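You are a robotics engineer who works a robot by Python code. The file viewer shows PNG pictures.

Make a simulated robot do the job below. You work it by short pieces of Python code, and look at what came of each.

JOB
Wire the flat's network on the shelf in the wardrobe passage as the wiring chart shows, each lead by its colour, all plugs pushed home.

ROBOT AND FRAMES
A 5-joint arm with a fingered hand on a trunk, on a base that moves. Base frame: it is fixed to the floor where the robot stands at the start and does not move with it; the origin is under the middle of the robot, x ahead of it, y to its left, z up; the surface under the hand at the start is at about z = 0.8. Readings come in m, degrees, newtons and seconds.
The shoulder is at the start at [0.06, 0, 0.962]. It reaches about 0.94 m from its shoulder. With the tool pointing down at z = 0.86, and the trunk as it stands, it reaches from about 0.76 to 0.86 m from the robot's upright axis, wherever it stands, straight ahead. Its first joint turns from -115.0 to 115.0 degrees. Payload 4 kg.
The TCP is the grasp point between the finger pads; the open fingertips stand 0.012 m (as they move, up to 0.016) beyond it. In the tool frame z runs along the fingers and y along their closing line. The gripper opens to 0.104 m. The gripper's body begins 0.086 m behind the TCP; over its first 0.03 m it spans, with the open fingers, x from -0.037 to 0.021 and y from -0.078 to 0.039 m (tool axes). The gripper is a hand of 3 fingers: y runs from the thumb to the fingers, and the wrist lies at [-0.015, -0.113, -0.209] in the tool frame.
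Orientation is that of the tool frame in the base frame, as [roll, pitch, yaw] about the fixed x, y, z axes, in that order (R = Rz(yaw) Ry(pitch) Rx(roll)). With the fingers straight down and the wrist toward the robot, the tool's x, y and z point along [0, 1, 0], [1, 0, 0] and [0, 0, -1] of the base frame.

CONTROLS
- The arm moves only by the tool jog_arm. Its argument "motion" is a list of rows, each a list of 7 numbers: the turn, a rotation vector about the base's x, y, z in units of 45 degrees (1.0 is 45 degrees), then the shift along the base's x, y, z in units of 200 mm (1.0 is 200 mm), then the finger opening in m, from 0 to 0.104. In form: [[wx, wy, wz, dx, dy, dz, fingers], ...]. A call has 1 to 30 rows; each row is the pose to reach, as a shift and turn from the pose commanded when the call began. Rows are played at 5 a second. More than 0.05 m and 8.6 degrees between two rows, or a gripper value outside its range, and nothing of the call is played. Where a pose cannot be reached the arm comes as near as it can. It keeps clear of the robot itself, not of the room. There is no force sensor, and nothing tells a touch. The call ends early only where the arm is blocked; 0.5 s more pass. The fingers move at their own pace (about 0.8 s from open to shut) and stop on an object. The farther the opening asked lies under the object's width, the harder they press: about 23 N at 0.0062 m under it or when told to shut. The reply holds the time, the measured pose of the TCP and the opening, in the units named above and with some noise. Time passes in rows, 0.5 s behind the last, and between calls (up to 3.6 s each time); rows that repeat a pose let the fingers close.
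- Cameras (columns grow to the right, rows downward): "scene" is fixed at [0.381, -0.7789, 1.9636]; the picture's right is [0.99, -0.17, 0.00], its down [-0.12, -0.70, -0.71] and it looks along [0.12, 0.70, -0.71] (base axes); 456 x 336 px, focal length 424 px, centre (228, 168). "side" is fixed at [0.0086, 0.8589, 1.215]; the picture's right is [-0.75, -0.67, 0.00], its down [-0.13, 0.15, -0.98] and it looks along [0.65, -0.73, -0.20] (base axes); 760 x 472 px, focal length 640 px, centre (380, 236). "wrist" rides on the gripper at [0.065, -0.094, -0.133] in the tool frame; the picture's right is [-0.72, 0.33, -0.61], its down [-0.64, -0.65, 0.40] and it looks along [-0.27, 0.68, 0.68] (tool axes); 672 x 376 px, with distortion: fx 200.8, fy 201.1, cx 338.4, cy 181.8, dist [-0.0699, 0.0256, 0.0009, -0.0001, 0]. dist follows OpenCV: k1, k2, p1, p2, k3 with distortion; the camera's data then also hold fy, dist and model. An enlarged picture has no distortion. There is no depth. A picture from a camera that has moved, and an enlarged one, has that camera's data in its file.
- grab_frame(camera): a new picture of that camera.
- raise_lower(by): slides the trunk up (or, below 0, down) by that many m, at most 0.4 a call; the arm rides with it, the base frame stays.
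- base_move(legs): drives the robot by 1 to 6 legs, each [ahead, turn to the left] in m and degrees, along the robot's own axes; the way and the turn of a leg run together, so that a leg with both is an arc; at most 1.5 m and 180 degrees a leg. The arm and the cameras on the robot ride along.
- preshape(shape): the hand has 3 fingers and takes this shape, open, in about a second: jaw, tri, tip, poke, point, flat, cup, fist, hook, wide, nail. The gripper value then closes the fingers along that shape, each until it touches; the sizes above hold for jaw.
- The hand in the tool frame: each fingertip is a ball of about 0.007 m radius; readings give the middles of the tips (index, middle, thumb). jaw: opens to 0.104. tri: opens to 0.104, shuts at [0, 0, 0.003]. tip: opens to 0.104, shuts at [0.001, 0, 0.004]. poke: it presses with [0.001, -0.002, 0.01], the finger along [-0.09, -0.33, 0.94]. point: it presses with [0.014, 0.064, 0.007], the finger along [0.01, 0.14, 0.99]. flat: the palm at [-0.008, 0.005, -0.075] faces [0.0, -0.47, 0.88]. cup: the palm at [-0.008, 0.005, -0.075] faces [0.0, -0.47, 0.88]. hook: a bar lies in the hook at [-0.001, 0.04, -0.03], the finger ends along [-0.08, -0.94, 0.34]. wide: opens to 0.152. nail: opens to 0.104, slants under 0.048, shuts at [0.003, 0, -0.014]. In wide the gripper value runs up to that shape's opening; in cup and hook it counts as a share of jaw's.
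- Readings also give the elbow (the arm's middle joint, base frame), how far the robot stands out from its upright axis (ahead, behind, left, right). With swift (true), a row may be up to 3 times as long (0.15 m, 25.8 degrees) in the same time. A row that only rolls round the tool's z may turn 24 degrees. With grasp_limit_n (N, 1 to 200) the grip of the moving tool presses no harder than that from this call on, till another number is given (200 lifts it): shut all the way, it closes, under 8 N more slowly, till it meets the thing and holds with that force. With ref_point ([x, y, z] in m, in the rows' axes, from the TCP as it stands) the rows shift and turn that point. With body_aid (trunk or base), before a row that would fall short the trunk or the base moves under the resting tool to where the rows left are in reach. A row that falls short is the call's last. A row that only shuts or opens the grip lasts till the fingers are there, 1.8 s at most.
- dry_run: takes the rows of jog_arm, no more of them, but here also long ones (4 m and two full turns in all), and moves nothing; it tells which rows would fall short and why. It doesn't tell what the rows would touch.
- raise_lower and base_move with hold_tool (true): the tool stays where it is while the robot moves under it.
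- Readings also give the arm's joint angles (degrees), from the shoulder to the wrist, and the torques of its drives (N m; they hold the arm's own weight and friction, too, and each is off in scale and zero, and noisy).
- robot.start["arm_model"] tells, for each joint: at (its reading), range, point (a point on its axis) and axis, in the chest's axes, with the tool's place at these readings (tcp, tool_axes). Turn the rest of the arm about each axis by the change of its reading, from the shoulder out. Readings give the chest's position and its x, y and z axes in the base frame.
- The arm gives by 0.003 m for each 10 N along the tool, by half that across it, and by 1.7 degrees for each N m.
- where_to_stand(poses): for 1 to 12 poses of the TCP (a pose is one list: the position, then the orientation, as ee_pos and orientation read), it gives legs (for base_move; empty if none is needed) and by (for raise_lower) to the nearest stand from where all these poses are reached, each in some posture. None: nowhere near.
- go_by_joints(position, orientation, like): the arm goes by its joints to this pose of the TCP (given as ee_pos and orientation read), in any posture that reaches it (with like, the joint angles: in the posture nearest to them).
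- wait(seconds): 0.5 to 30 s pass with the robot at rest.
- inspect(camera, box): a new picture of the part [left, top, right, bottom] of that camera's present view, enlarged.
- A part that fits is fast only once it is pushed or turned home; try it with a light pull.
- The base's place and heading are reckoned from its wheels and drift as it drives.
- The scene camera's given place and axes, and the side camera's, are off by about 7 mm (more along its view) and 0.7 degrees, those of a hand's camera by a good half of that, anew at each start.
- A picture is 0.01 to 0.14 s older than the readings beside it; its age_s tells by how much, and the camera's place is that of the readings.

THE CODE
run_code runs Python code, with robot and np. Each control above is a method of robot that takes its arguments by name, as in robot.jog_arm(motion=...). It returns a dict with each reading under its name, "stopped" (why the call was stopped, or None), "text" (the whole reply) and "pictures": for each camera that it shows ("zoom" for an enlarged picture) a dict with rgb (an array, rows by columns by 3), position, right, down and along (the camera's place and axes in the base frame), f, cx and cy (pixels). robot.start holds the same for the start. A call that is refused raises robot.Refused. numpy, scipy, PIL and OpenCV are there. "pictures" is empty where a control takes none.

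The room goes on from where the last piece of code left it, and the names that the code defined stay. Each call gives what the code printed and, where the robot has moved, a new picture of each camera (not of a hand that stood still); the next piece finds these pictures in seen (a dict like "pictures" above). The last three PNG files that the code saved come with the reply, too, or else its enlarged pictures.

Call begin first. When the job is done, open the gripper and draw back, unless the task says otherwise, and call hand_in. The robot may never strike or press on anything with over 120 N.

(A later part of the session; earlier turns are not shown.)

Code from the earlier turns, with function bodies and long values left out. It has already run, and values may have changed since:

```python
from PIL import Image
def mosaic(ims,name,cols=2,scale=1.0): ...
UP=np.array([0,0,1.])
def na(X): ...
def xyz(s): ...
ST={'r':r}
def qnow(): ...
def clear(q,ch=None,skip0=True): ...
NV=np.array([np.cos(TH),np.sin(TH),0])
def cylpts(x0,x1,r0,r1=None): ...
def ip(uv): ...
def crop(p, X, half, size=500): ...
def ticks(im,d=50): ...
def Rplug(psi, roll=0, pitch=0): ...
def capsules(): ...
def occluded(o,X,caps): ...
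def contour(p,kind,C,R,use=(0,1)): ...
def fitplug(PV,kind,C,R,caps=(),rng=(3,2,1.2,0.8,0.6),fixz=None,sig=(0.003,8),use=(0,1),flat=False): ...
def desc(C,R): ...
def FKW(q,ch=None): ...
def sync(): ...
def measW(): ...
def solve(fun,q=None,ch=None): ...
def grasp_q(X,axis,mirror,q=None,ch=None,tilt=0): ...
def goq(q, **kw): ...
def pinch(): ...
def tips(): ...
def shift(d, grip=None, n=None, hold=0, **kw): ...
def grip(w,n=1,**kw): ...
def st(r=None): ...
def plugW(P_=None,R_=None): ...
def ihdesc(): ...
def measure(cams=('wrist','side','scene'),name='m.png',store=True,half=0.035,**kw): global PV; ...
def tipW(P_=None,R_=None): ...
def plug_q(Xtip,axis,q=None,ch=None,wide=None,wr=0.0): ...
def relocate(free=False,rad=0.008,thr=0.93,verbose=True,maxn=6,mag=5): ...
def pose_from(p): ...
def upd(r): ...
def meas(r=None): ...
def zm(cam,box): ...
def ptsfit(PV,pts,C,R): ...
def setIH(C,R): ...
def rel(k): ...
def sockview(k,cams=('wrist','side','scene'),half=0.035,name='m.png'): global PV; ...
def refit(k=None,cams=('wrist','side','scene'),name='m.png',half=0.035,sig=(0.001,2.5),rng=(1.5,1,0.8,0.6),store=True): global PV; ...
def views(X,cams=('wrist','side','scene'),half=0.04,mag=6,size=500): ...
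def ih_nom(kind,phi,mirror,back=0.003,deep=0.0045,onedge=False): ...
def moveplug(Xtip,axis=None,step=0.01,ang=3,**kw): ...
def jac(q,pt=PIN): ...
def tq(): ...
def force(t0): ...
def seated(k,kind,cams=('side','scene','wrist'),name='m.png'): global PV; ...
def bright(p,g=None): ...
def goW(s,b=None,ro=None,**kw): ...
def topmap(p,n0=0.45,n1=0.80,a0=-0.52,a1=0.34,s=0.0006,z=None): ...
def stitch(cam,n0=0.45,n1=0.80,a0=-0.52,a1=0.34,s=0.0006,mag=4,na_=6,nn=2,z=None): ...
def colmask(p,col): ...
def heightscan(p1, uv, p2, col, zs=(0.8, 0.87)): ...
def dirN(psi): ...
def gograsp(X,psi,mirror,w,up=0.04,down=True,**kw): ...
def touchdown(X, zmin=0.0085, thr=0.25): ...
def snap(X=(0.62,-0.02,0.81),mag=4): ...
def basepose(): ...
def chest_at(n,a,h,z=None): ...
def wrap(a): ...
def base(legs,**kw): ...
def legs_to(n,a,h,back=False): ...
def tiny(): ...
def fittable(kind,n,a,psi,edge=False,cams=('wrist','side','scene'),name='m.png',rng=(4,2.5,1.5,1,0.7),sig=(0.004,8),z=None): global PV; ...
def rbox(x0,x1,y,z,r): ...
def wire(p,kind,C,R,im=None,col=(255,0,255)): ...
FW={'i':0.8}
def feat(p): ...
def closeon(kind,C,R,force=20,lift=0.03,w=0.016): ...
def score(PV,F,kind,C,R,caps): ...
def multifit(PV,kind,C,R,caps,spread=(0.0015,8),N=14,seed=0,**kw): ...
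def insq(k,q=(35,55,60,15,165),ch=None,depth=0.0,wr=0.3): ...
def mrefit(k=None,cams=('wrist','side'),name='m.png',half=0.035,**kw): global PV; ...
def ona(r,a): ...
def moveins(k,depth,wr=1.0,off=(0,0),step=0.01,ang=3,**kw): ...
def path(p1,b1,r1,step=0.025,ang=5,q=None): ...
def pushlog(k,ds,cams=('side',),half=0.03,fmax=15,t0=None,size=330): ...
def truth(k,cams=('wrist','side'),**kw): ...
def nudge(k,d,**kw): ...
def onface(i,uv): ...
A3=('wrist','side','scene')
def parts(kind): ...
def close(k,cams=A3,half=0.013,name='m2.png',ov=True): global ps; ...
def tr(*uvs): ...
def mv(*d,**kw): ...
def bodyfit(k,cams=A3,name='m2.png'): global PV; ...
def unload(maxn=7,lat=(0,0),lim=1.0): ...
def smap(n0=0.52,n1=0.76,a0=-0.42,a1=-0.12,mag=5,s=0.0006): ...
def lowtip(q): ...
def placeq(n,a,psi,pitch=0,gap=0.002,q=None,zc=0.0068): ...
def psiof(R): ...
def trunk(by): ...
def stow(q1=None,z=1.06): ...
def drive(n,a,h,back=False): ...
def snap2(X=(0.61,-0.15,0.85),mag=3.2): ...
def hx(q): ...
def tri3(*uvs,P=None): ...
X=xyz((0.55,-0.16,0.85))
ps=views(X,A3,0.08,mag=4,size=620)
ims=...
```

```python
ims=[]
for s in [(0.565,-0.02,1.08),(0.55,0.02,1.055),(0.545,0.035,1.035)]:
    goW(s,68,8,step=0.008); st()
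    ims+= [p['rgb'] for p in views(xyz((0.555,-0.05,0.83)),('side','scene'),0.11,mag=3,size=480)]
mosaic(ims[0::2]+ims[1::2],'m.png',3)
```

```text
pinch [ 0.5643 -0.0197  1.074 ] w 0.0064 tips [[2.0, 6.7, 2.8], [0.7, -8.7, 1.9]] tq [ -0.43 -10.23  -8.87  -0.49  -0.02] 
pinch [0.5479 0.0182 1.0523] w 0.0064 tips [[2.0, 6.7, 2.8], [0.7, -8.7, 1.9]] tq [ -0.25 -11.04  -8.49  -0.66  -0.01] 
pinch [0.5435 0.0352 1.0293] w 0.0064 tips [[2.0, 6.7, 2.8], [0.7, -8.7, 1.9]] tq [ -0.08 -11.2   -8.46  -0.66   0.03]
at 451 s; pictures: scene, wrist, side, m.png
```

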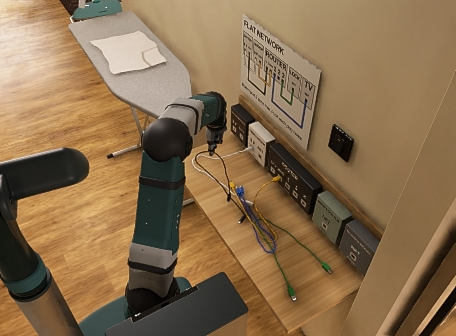

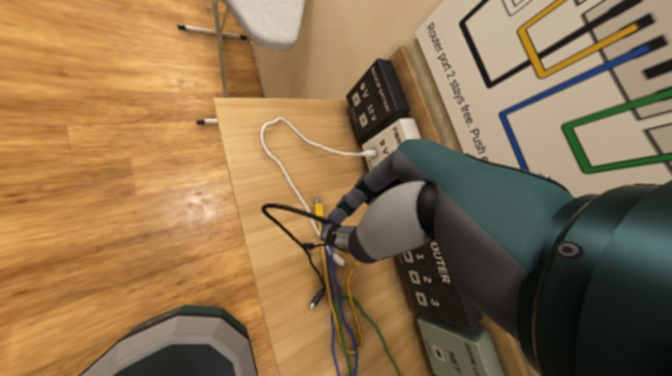

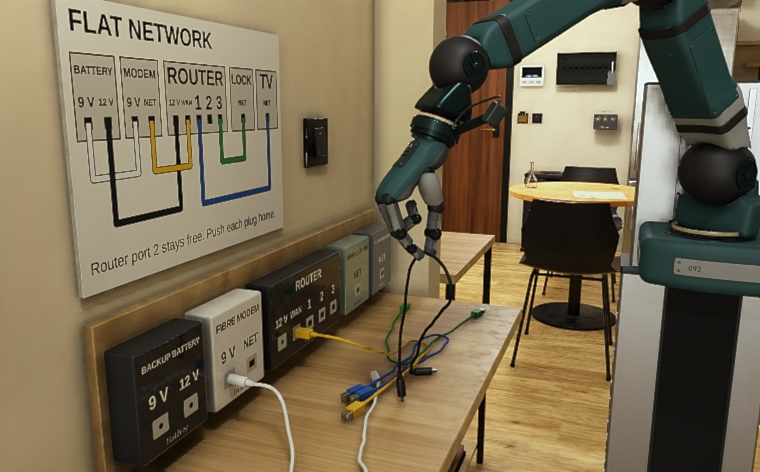

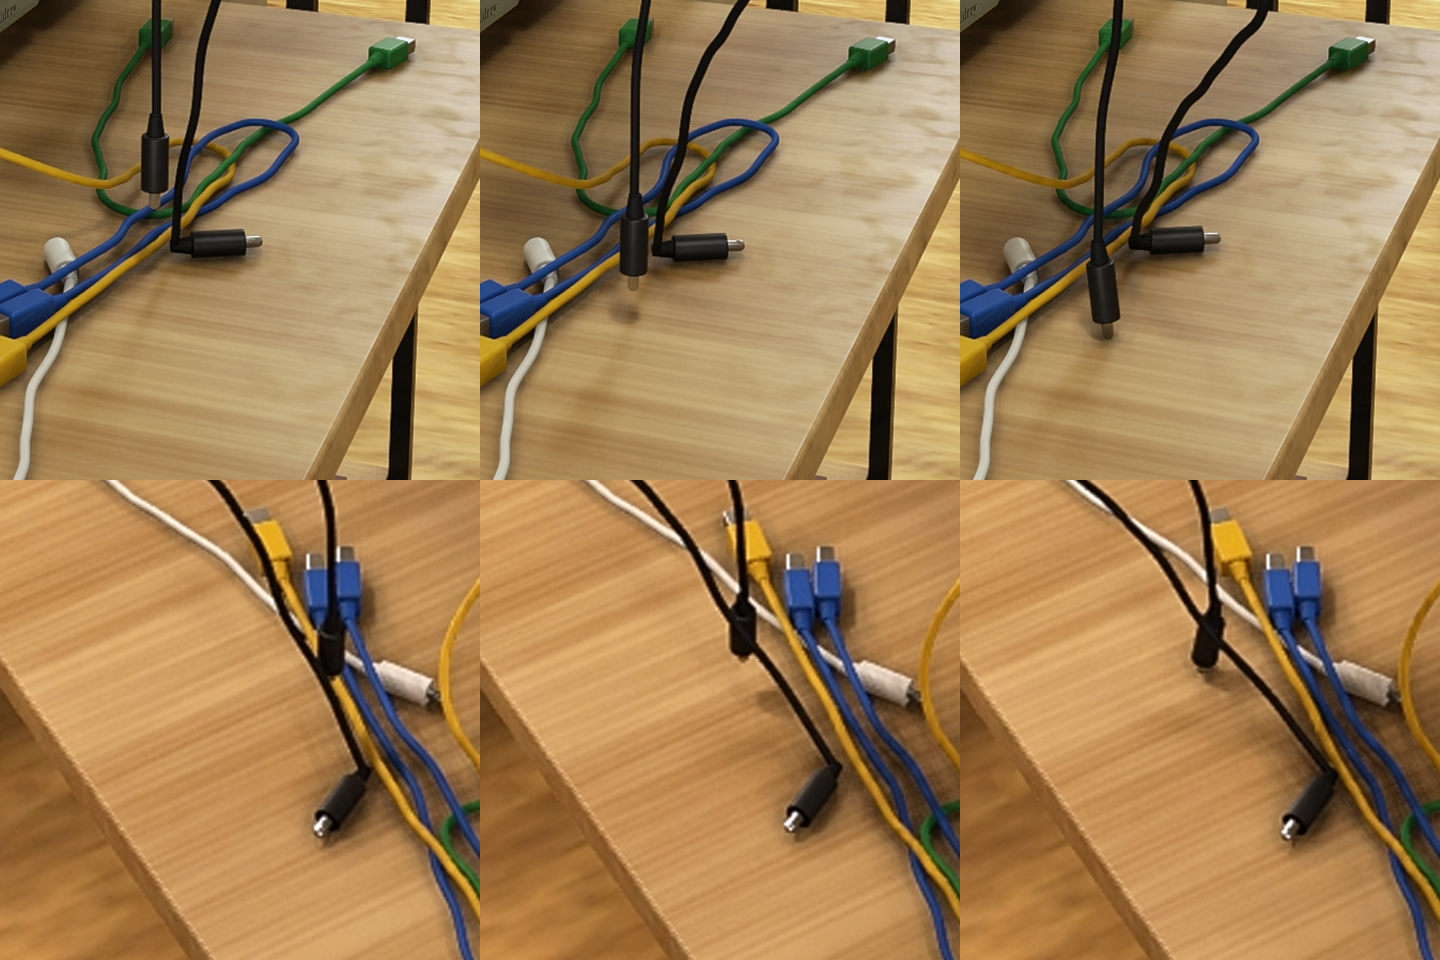

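```python
ims=[]
for s in [(0.545,0.085,1.015),(0.54,0.15,0.985),(0.535,0.20,0.94)]:
    goW(s,66,5,step=0.01); st()
    ims+= [p['rgb'] for p in views(xyz((0.555,0.0,0.83)),('side','scene'),0.14,mag=2.5,size=480)]
mosaic(ims[0::2]+ims[1::2],'m.png',3)
```

```text
pinch [0.5445 0.0855 1.0107] w 0.0064 tips [[2.0, 6.7, 2.8], [0.7, -8.7, 1.9]] tq [ -0.84 -12.69  -8.5   -0.57   0.01] 
pinch [0.5402 0.1493 0.9812] w 0.0064 tips [[2.0, 6.7, 2.8], [0.7, -8.7, 1.9]] tq [ -0.57 -13.8   -8.87  -0.57  -0.01] 
pinch [0.5324 0.1979 0.9337] w 0.0064 tips [[2.0, 6.7, 2.8], [0.7, -8.7, 1.9]] tq [ -0.14 -15.59  -8.48  -0.64   0.  ]
at 458 s; pictures: scene, wrist, side, m.png
```

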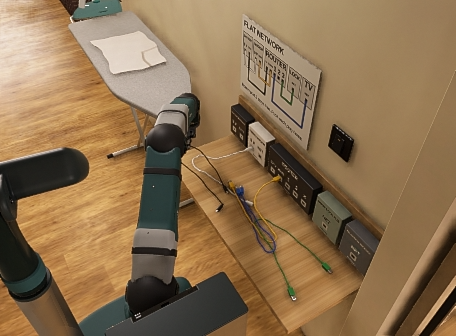

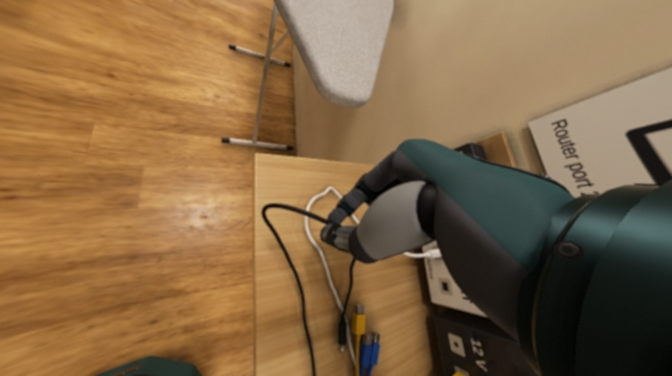

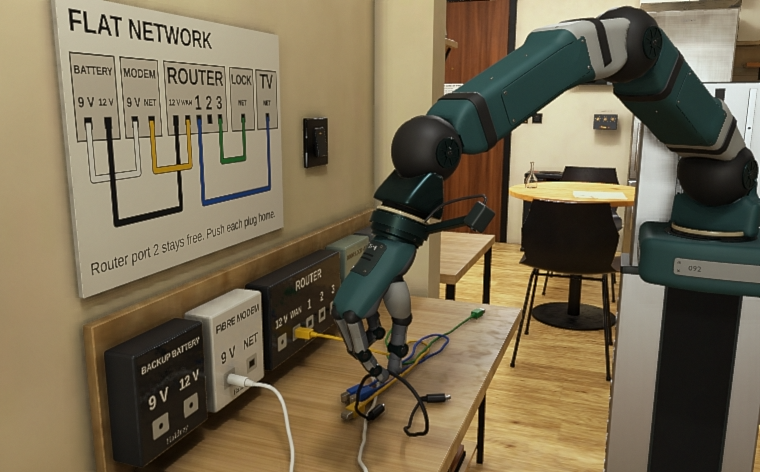

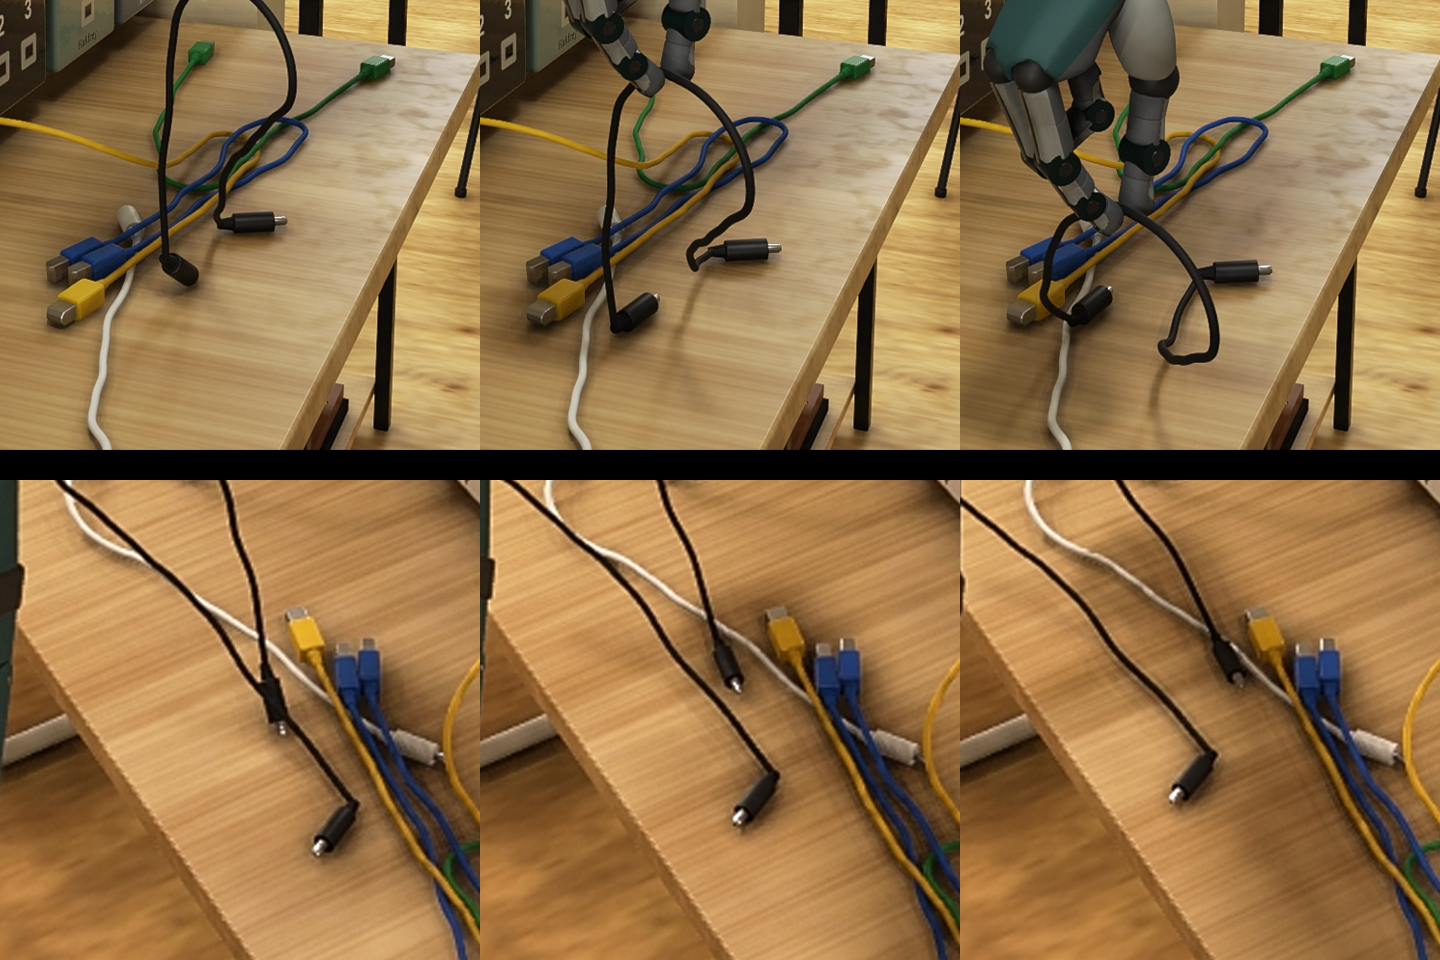

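```python
ims=[]
for s,r_ in [((0.525,0.205,0.895),18),((0.523,0.205,0.85),22)]:
    goW(s,64,r_,step=0.008,ang=3); st(); print(hx(qnow()))
    ims+= [p['rgb'] for p in views(xyz((0.555,0.09,0.82)),('side','scene'),0.17,mag=2.2,size=560)]
mosaic(ims[0::2]+ims[1::2],'m.png',2)
```

```text
pinch [0.5249 0.2074 0.8921] w 0.0064 tips [[2.0, 6.7, 2.8], [0.7, -8.7, 1.9]] tq [ -0.16 -15.67  -9.04  -0.51  -0.02] 
(-50, -8, 12)
pinch [0.5215 0.2022 0.8457] w 0.0064 tips [[2.0, 6.7, 2.8], [0.7, -8.7, 1.9]] tq [ -0.19 -15.28  -8.69  -0.52  -0.01] 
(-53, -9, 12)
at 461 s; pictures: scene, wrist, side, m.png
```

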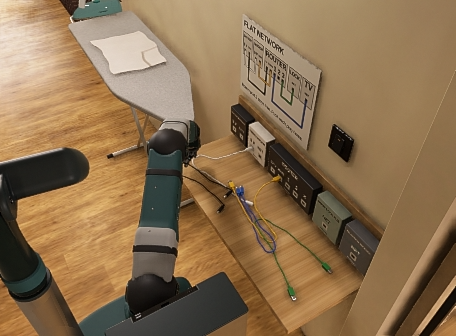

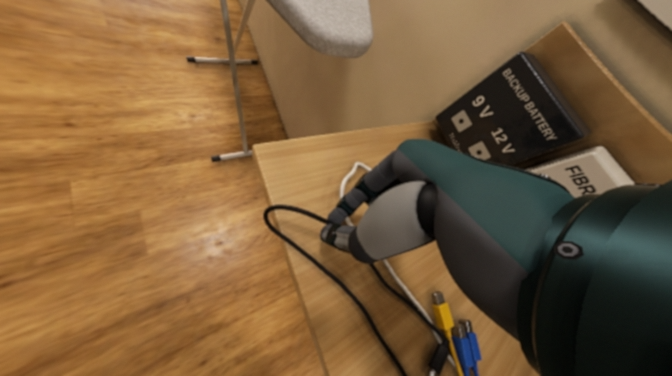

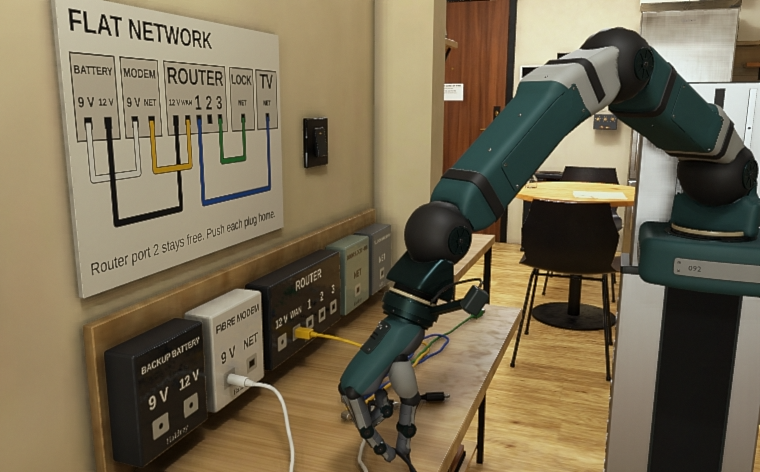

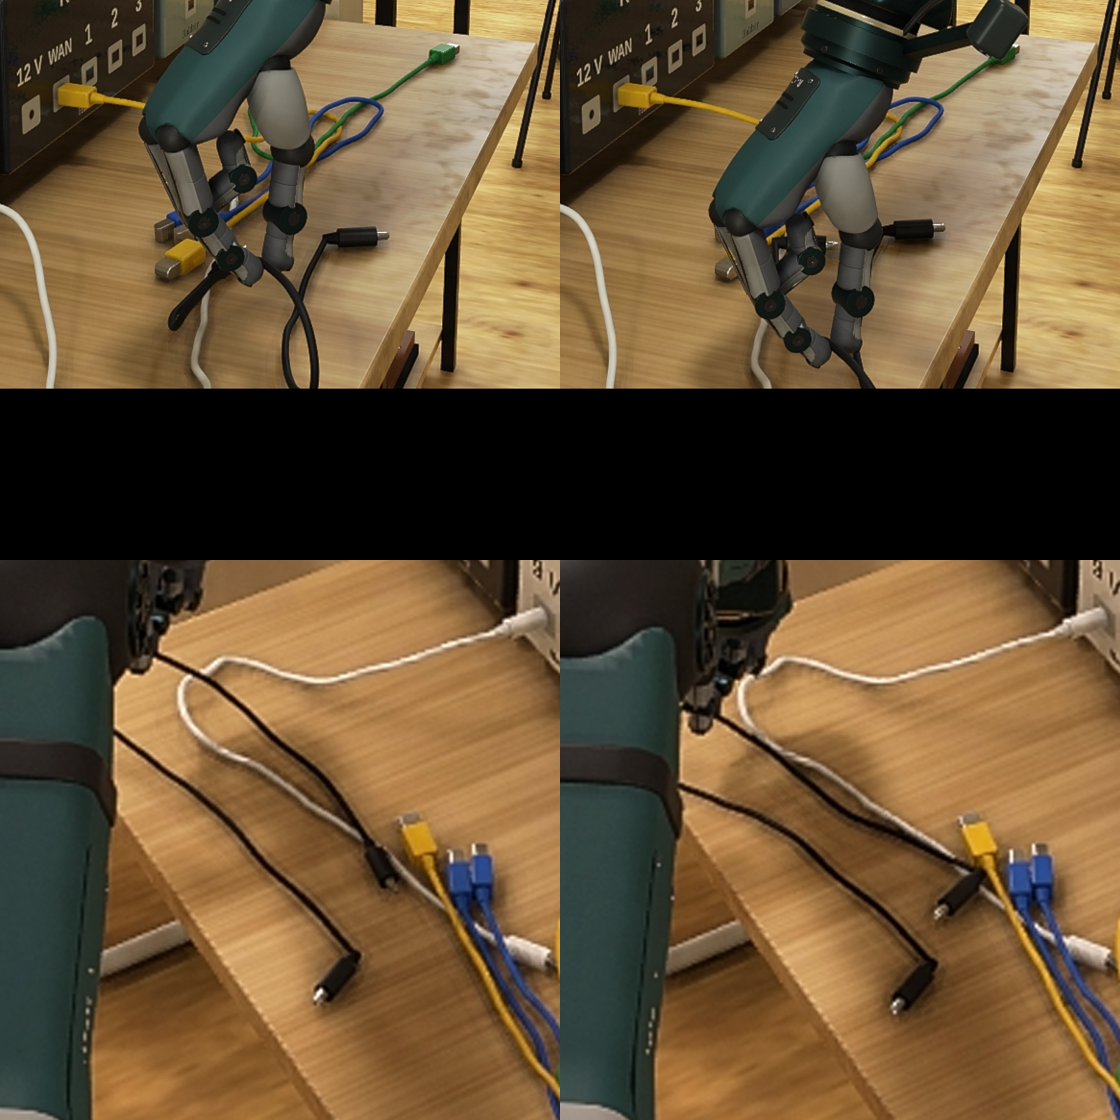

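```python
goW((0.527,0.235,0.83),62,24,step=0.008,ang=3); goW((0.528,0.245,0.814),60,24,step=0.008,ang=3); st(); print(lowtip(qnow()))
mosaic(views(xyz((0.545,0.14,0.81)),('wrist','scene'),0.18,mag=1.8,size=700),'m.png',2)
```

```text
pinch [0.5273 0.2445 0.8092] w 0.0064 tips [[2.0, 6.7, 2.8], [0.7, -8.7, 1.9]] tq [ -0.48 -16.32  -7.83  -0.72   0.02] 
-0.002237547791892225
at 464 s; pictures: scene, wrist, side, m.png
```

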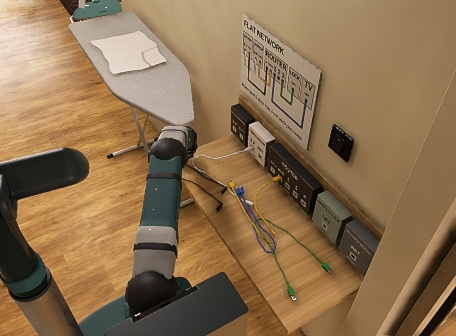

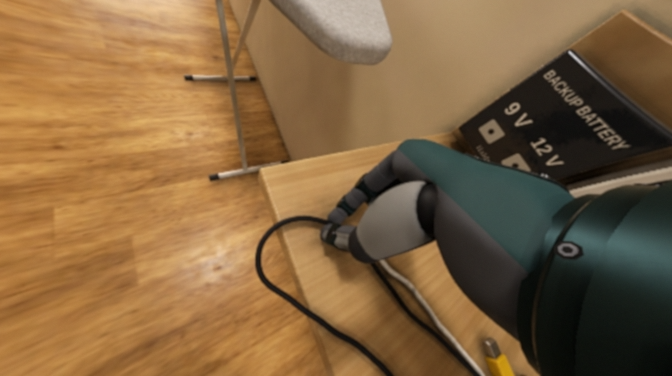

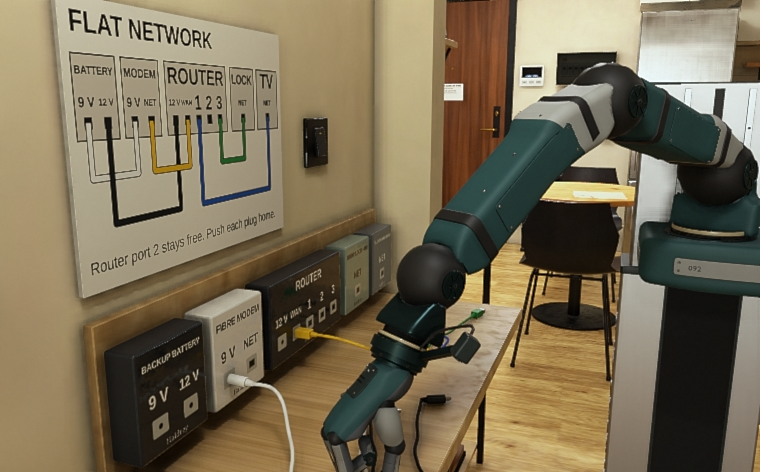

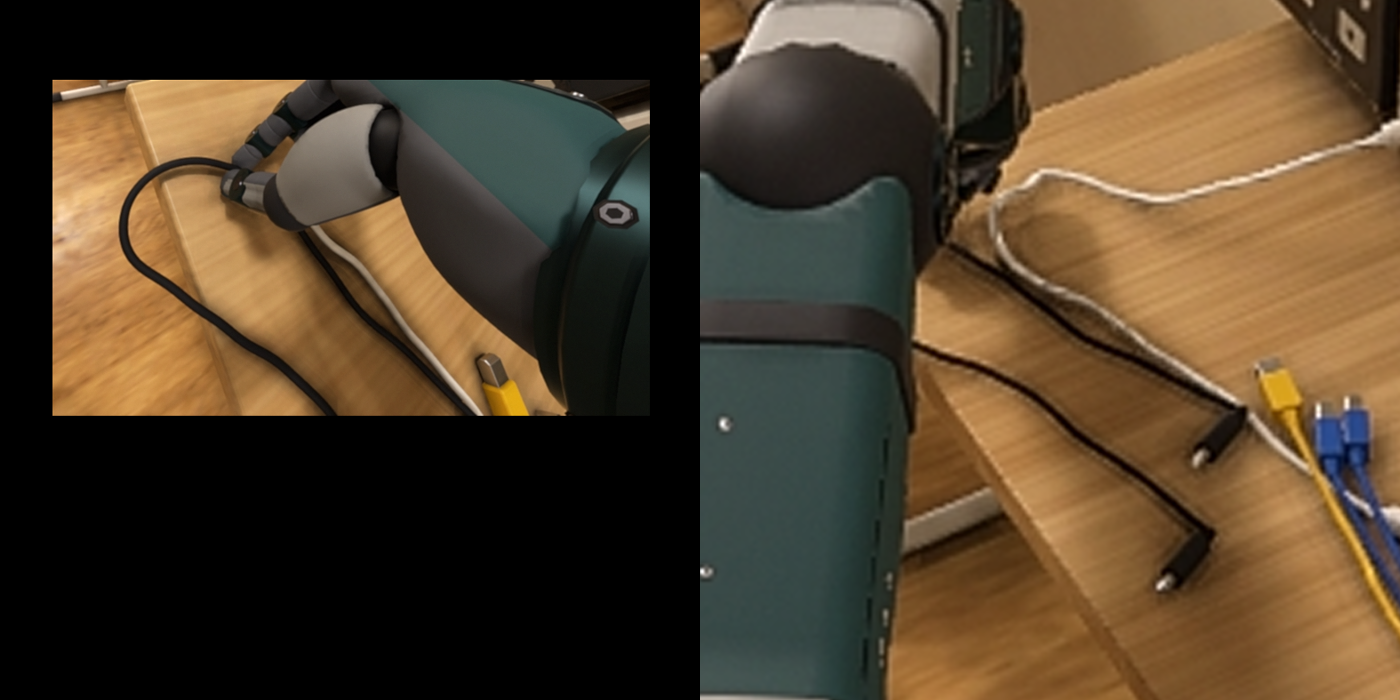

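```python
goW((0.532,0.245,0.825),62,28,step=0.008,ang=3); goW((0.548,0.25,0.822),68,55,step=0.006,ang=3); st(); print(lowtip(qnow()),hx(qnow()))
mosaic(views(xyz((0.545,0.2,0.81)),('wrist','scene'),0.18,mag=1.8,size=700),'m.png',2)
```

```text
pinch [0.5467 0.2523 0.8172] w 0.0064 tips [[2.0, 6.7, 2.8], [0.7, -8.7, 1.9]] tq [ -0.21 -16.22  -8.48  -0.47   0.01] 
0.002901605262653373 (-87, -18, 23)
at 467 s; pictures: scene, wrist, side, m.png
```

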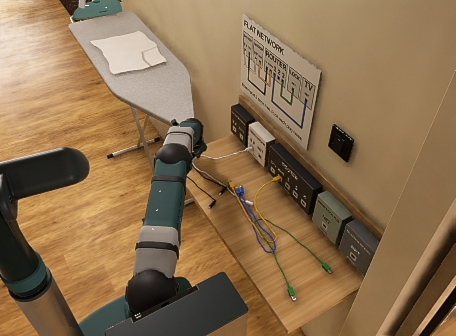

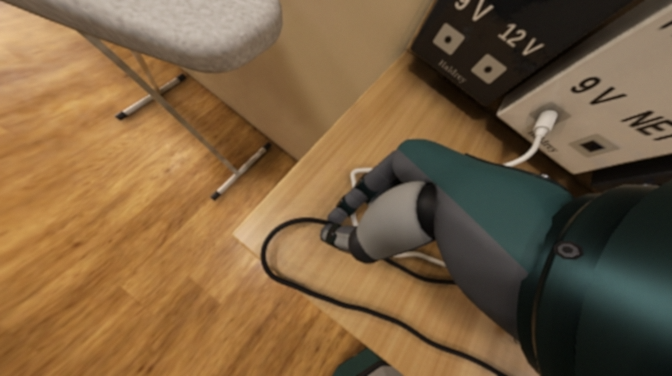

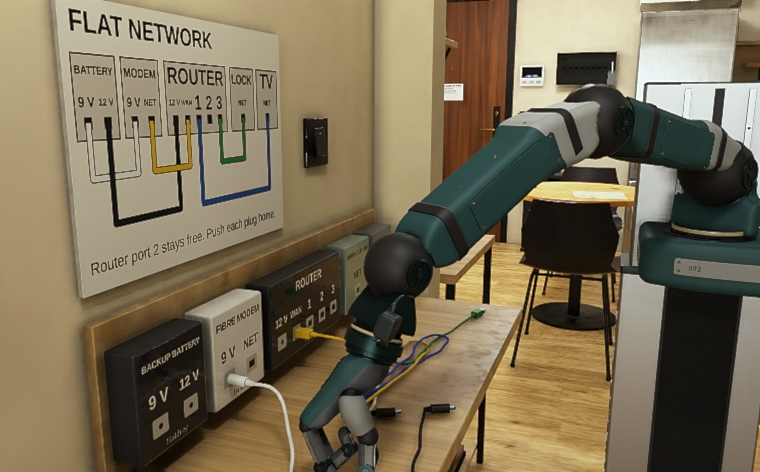

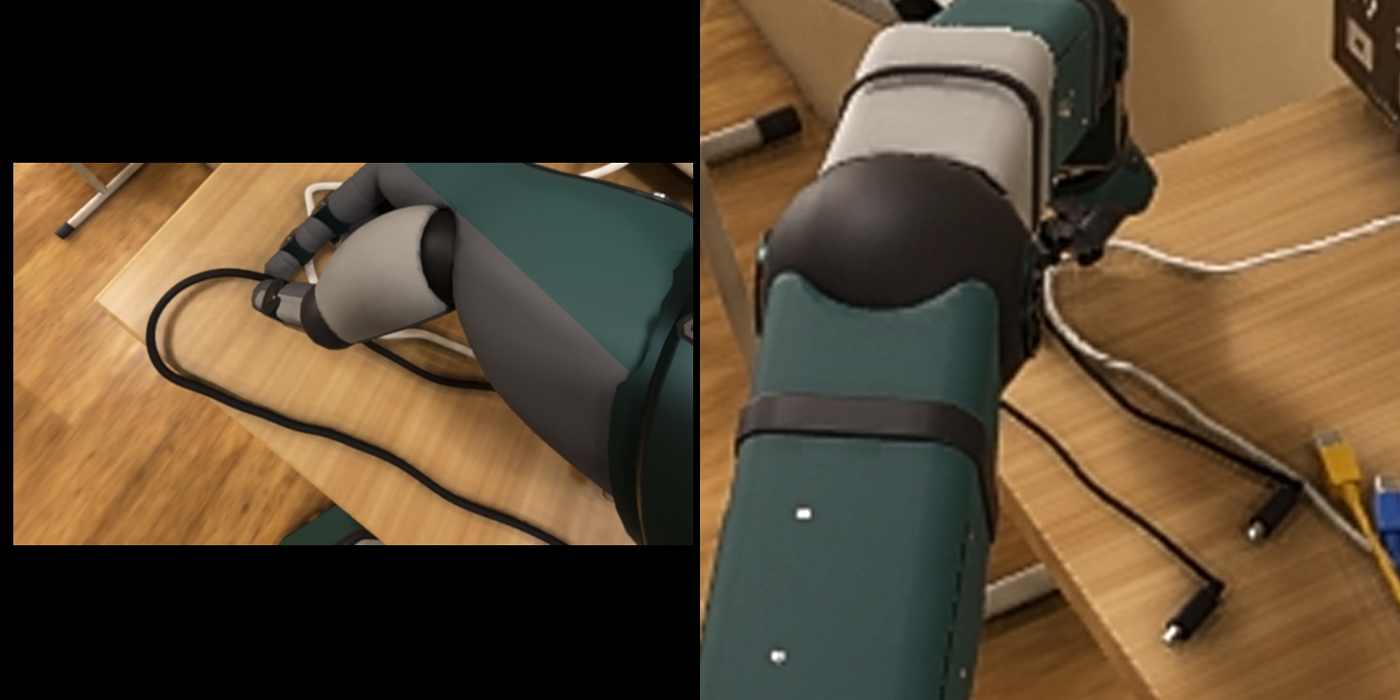

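```python
shift(-UP*0.002+NV*0.004); grip(0.022,4); shift(UP*0.05,n=5); st()
goW((0.60,0.08,0.99),75,-35)
relocate(thr=0.86)
im=stitch('wrist'); Image.fromarray(im).save('map.png')
```

```text
pinch [0.5515 0.2511 0.8658] w 0.0224 tips [[-0.2, 16.9, 4.1], [0.2, -18.4, 3.2]] tq [  0.   -16.69  -8.88  -0.51  -0.09] 
reloc ['R12', 'R1'] d(n,a,z) mm [ 0.  -0.2  0.2] rot [-0.04 -0.03 -0.02] res mm 0.03
at 475 s; pictures: scene, wrist, side, map.png
```

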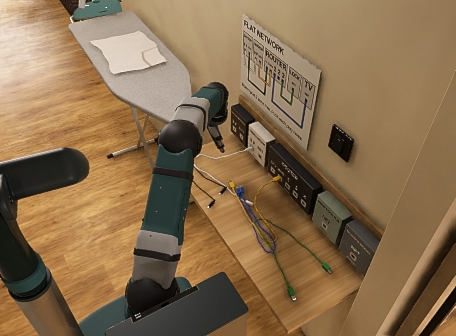

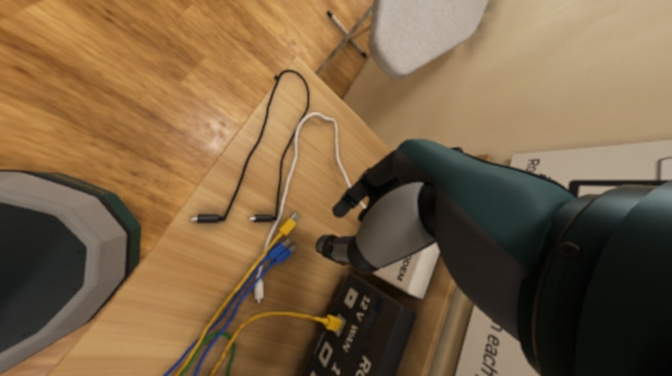

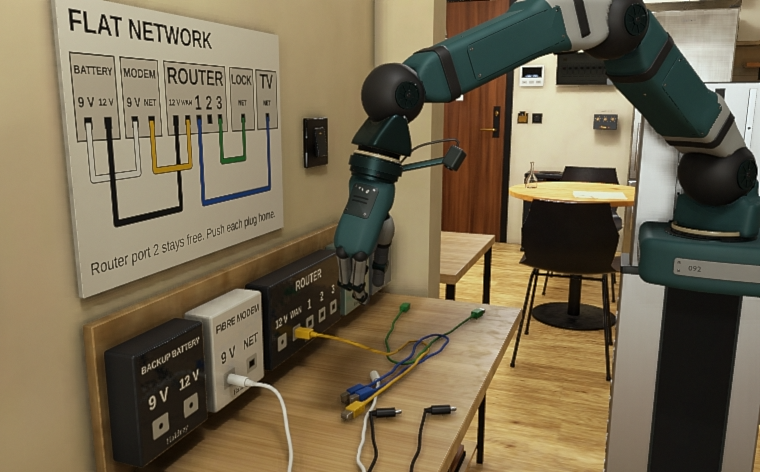

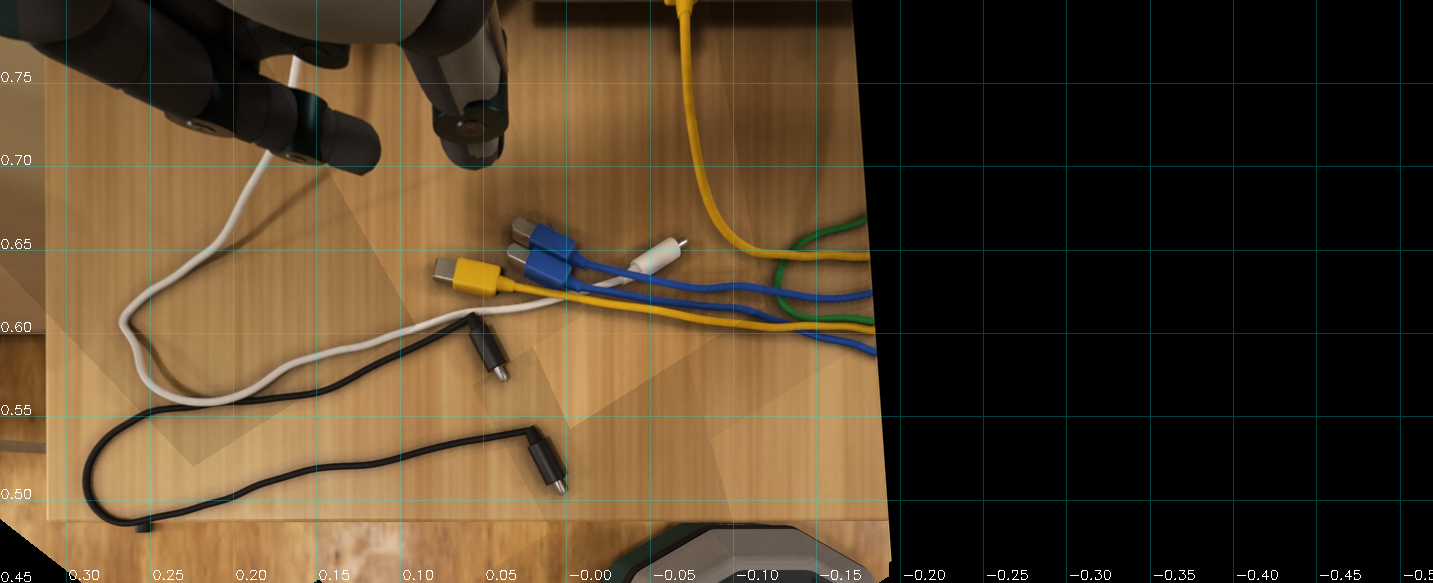

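```python
goW((0.62,0.0,0.90),60,10)
relocate(thr=0.86)
FW['i']=0.5
CB1,RB1=fittable('net',0.652,0.008,68,True,name='m.png')
CB2,RB2=fittable('net',0.637,0.011,75,True,name='m2.png')
```

```text
reloc ['MN', 'B12', 'B9'] d(n,a,z) mm [ 0.6  0.3 -0.7] rot [-0.02  0.01  0.01] res mm 0.01
n,a,z [0.6507 0.0099 0.8069] psi 60.1 pitch 5.5 roll 85.1
n,a,z [0.637  0.0126 0.8072] psi 62.4 pitch -0.9 roll 114.2
at 478 s; pictures: scene, wrist, side, m.png, m2.png
```

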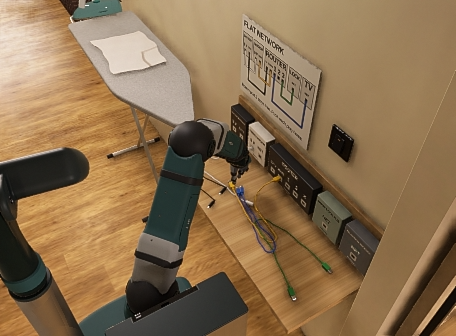

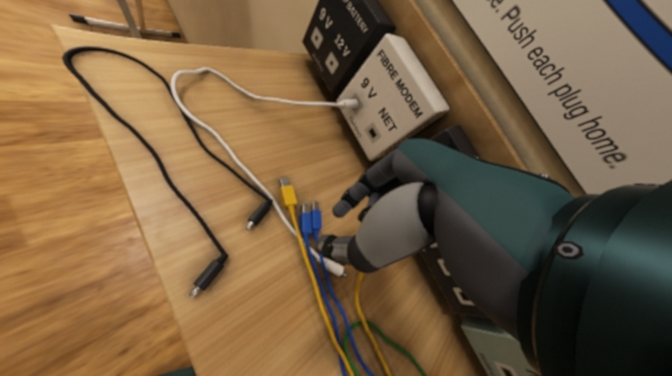

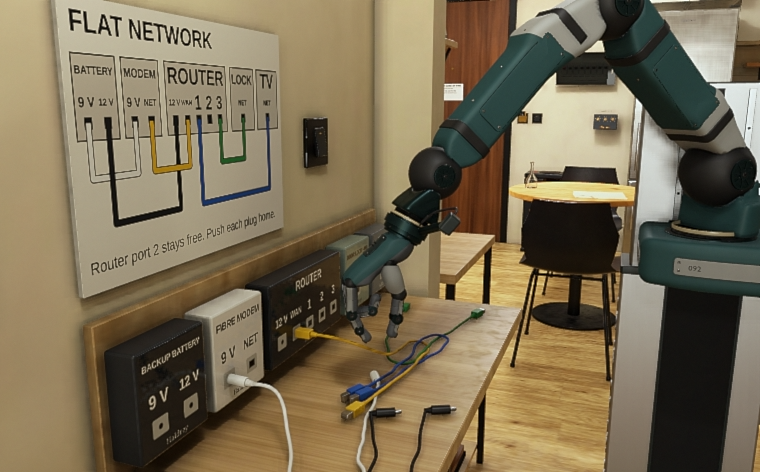

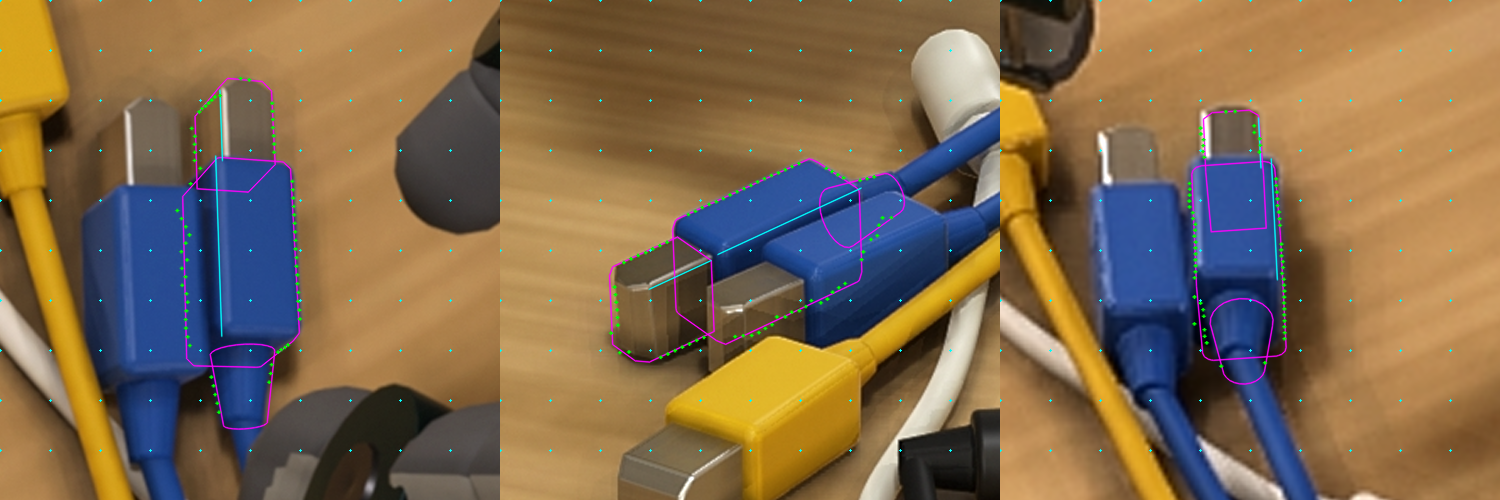

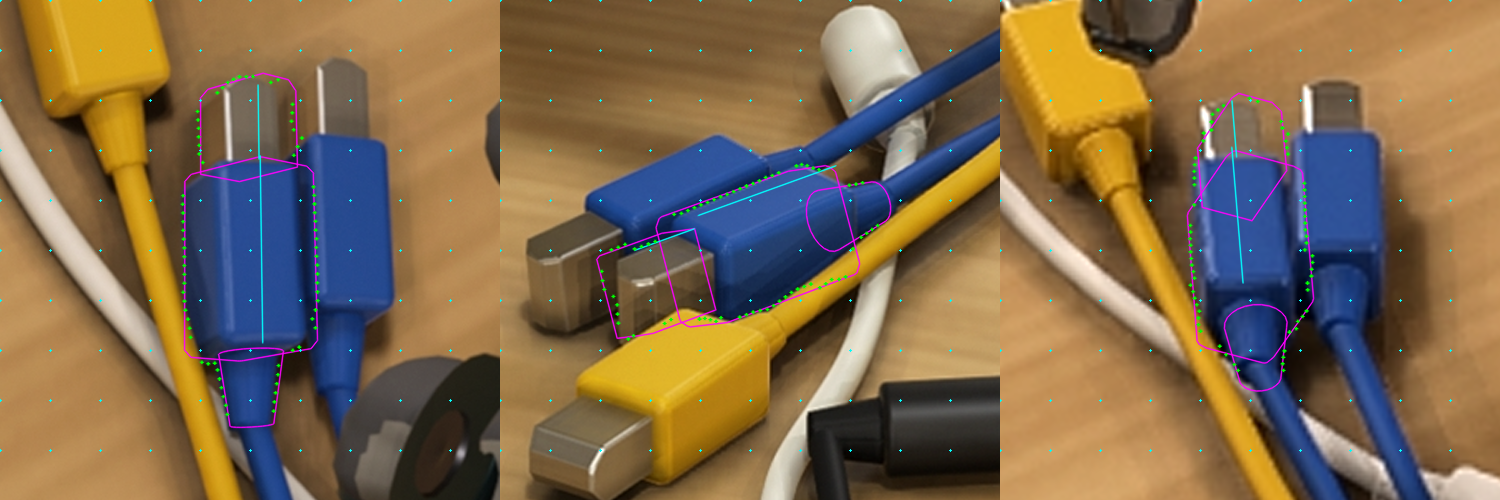

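```python
goW((0.65,0.005,0.88),40,0)
upd(robot.preshape(shape='poke')); sync(); print(ST['r']['fingertips'],ST['r']['width'])
print(tips())
mosaic(views(pinch(),A3,0.07,mag=4),'m.png',3)
```

```text
[[0.0027, 0.0037, 0.0035], [-0.0088, -0.0046, -0.0411], [0.0115, 0.0003, -0.0393]] 0.0
[[0.6523 0.0102 0.8766]
 [0.6367 0.0094 0.9176]]
at 481 s; pictures: scene, wrist, side, m.png
```

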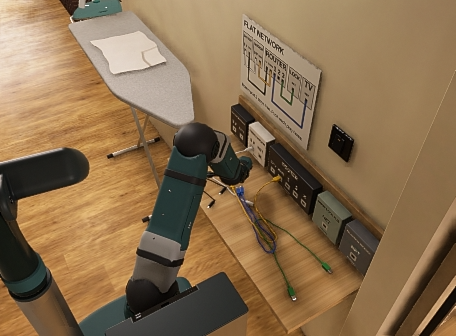

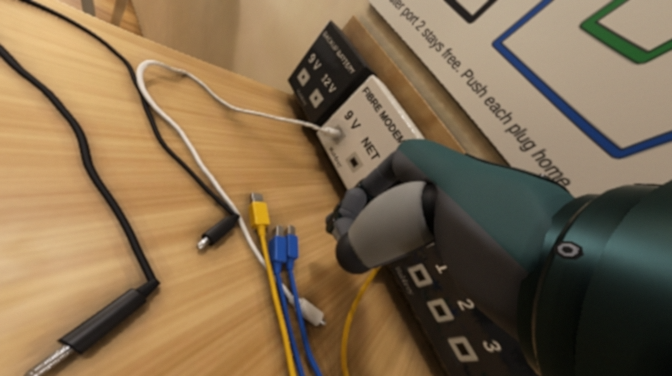

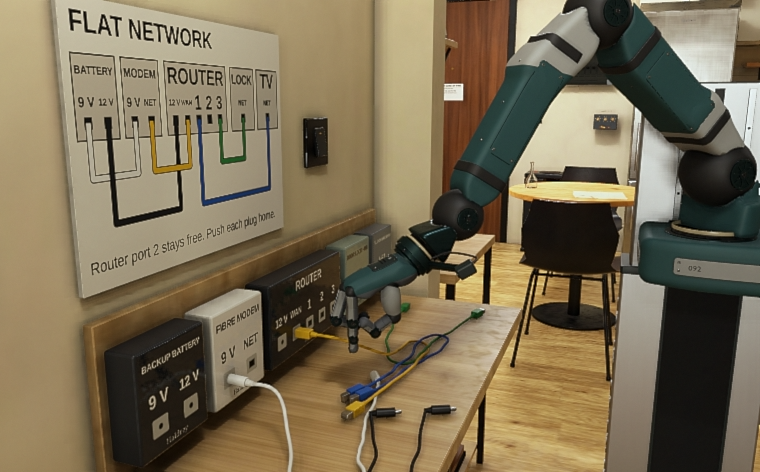

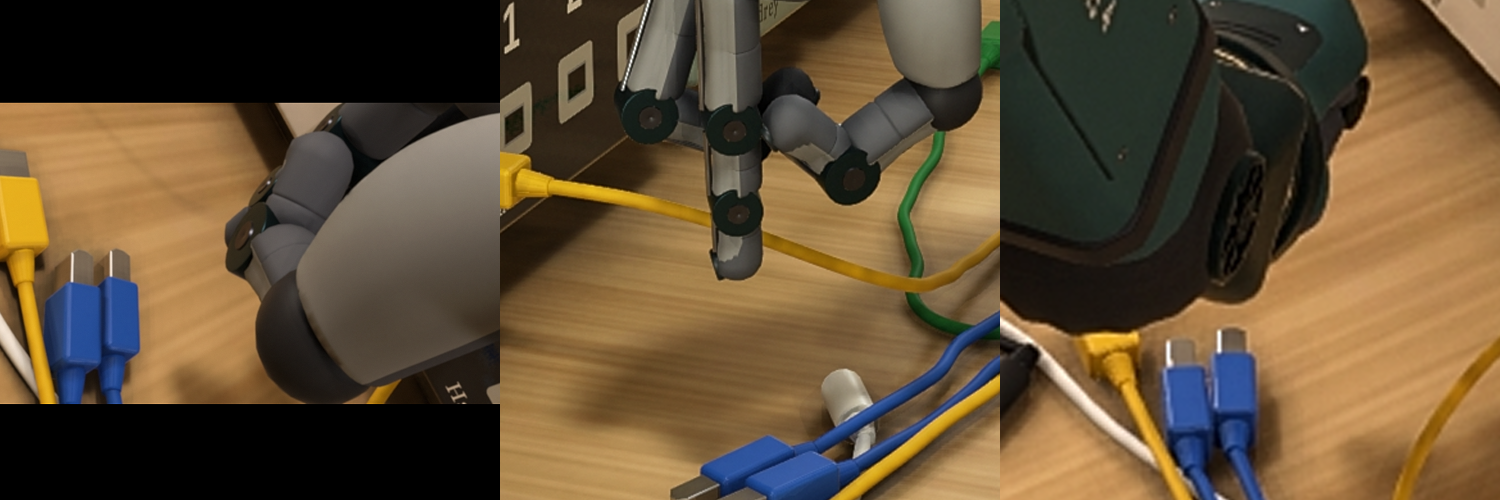

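```python
d=dirN(-30); X=xyz((0.6507,0.0099,0.822))+d*0.0015+dirN(60)*0.003
goW((0.65,0.005,0.86),31,0)
shift(X+UP*0.012-xyz(tips()[0]),n=3); shift(X+UP*0.004-xyz(tips()[0]),n=2); print(tips()[0],na(X),clear(qnow()))
mosaic(views(X,A3,0.035),'m.png',3)
```

```text
[0.6548 0.012  0.8261] [0.6535 0.0117 0.822 ] (np.float64(0.0481), 'h2', 'shelf')
at 484 s; pictures: scene, wrist, side, m.png
```

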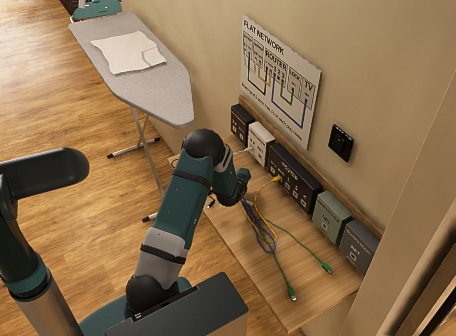

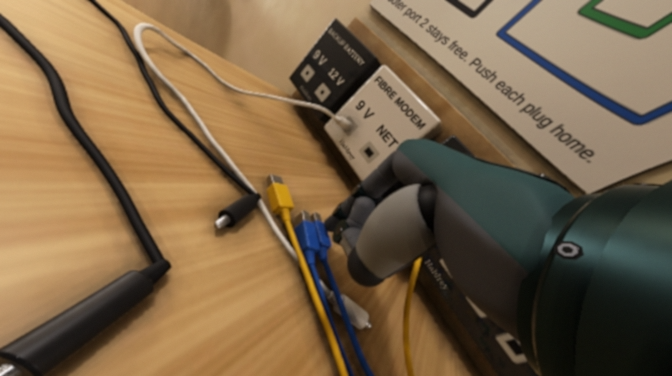

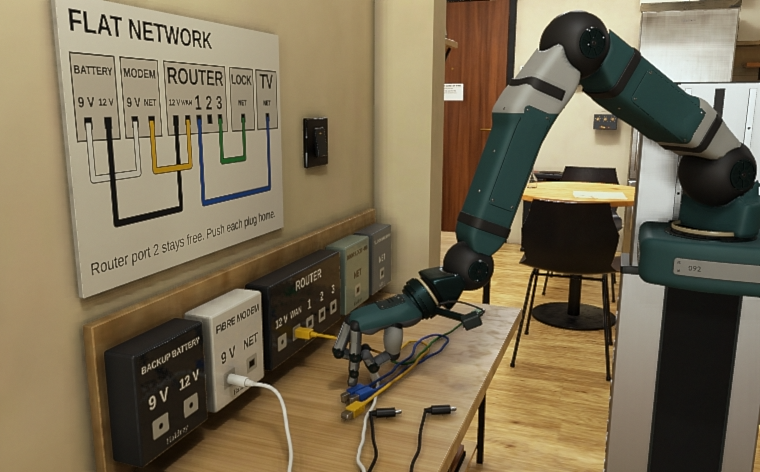

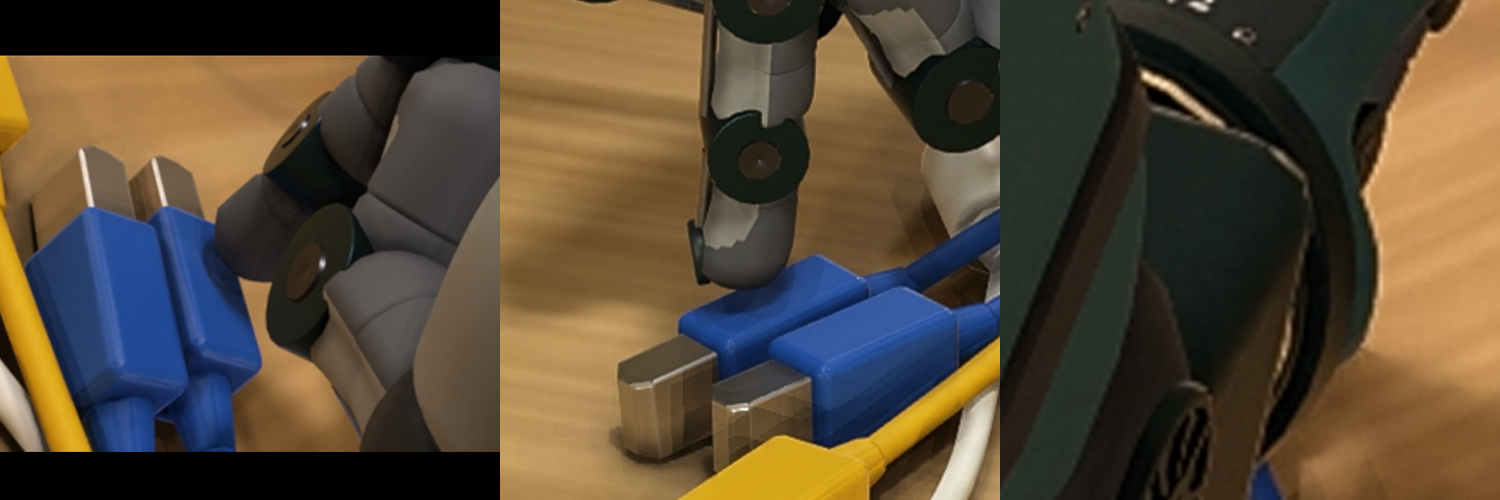

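```python
T0=tq()
for i in range(7):
    shift(-UP*0.001); F=force(T0); print(tips()[0],np.round(F,1))
    if F[2]<-1.6 or tips()[0][2]<0.8205: break
ims=[views(X,('side',),0.035,size=400)[0]['rgb']]
for i in range(3):
    shift(d*0.0045,n=2); F=force(T0); print(tips()[0],np.round(F,1))
    ims.append(views(X,('side',),0.035,size=400)[0]['rgb'])
mosaic(ims,'m.png',4)
```

```text
[0.6539 0.0123 0.8243] [ 0.6 -0.5 -0.5]
[0.6538 0.0124 0.8244] [-0.4 -0.9  0.6]
[0.6547 0.0111 0.8225] [ 1.1  0.4 -1.4]
[0.6552 0.0123 0.8217] [-0.9 -1.9 -0.2]
[0.6554 0.0139 0.8211] [-0.1 -1.4 -2.9]
[0.6574 0.0107 0.8229] [-0.4 -2.2 -2.7]
[0.6612 0.009  0.8222] [-0.5 -1.6 -3.3]
[0.6642 0.007  0.8207] [-0.5 -1.4 -1.8]
at 490 s; pictures: scene, wrist, side, m.png
```

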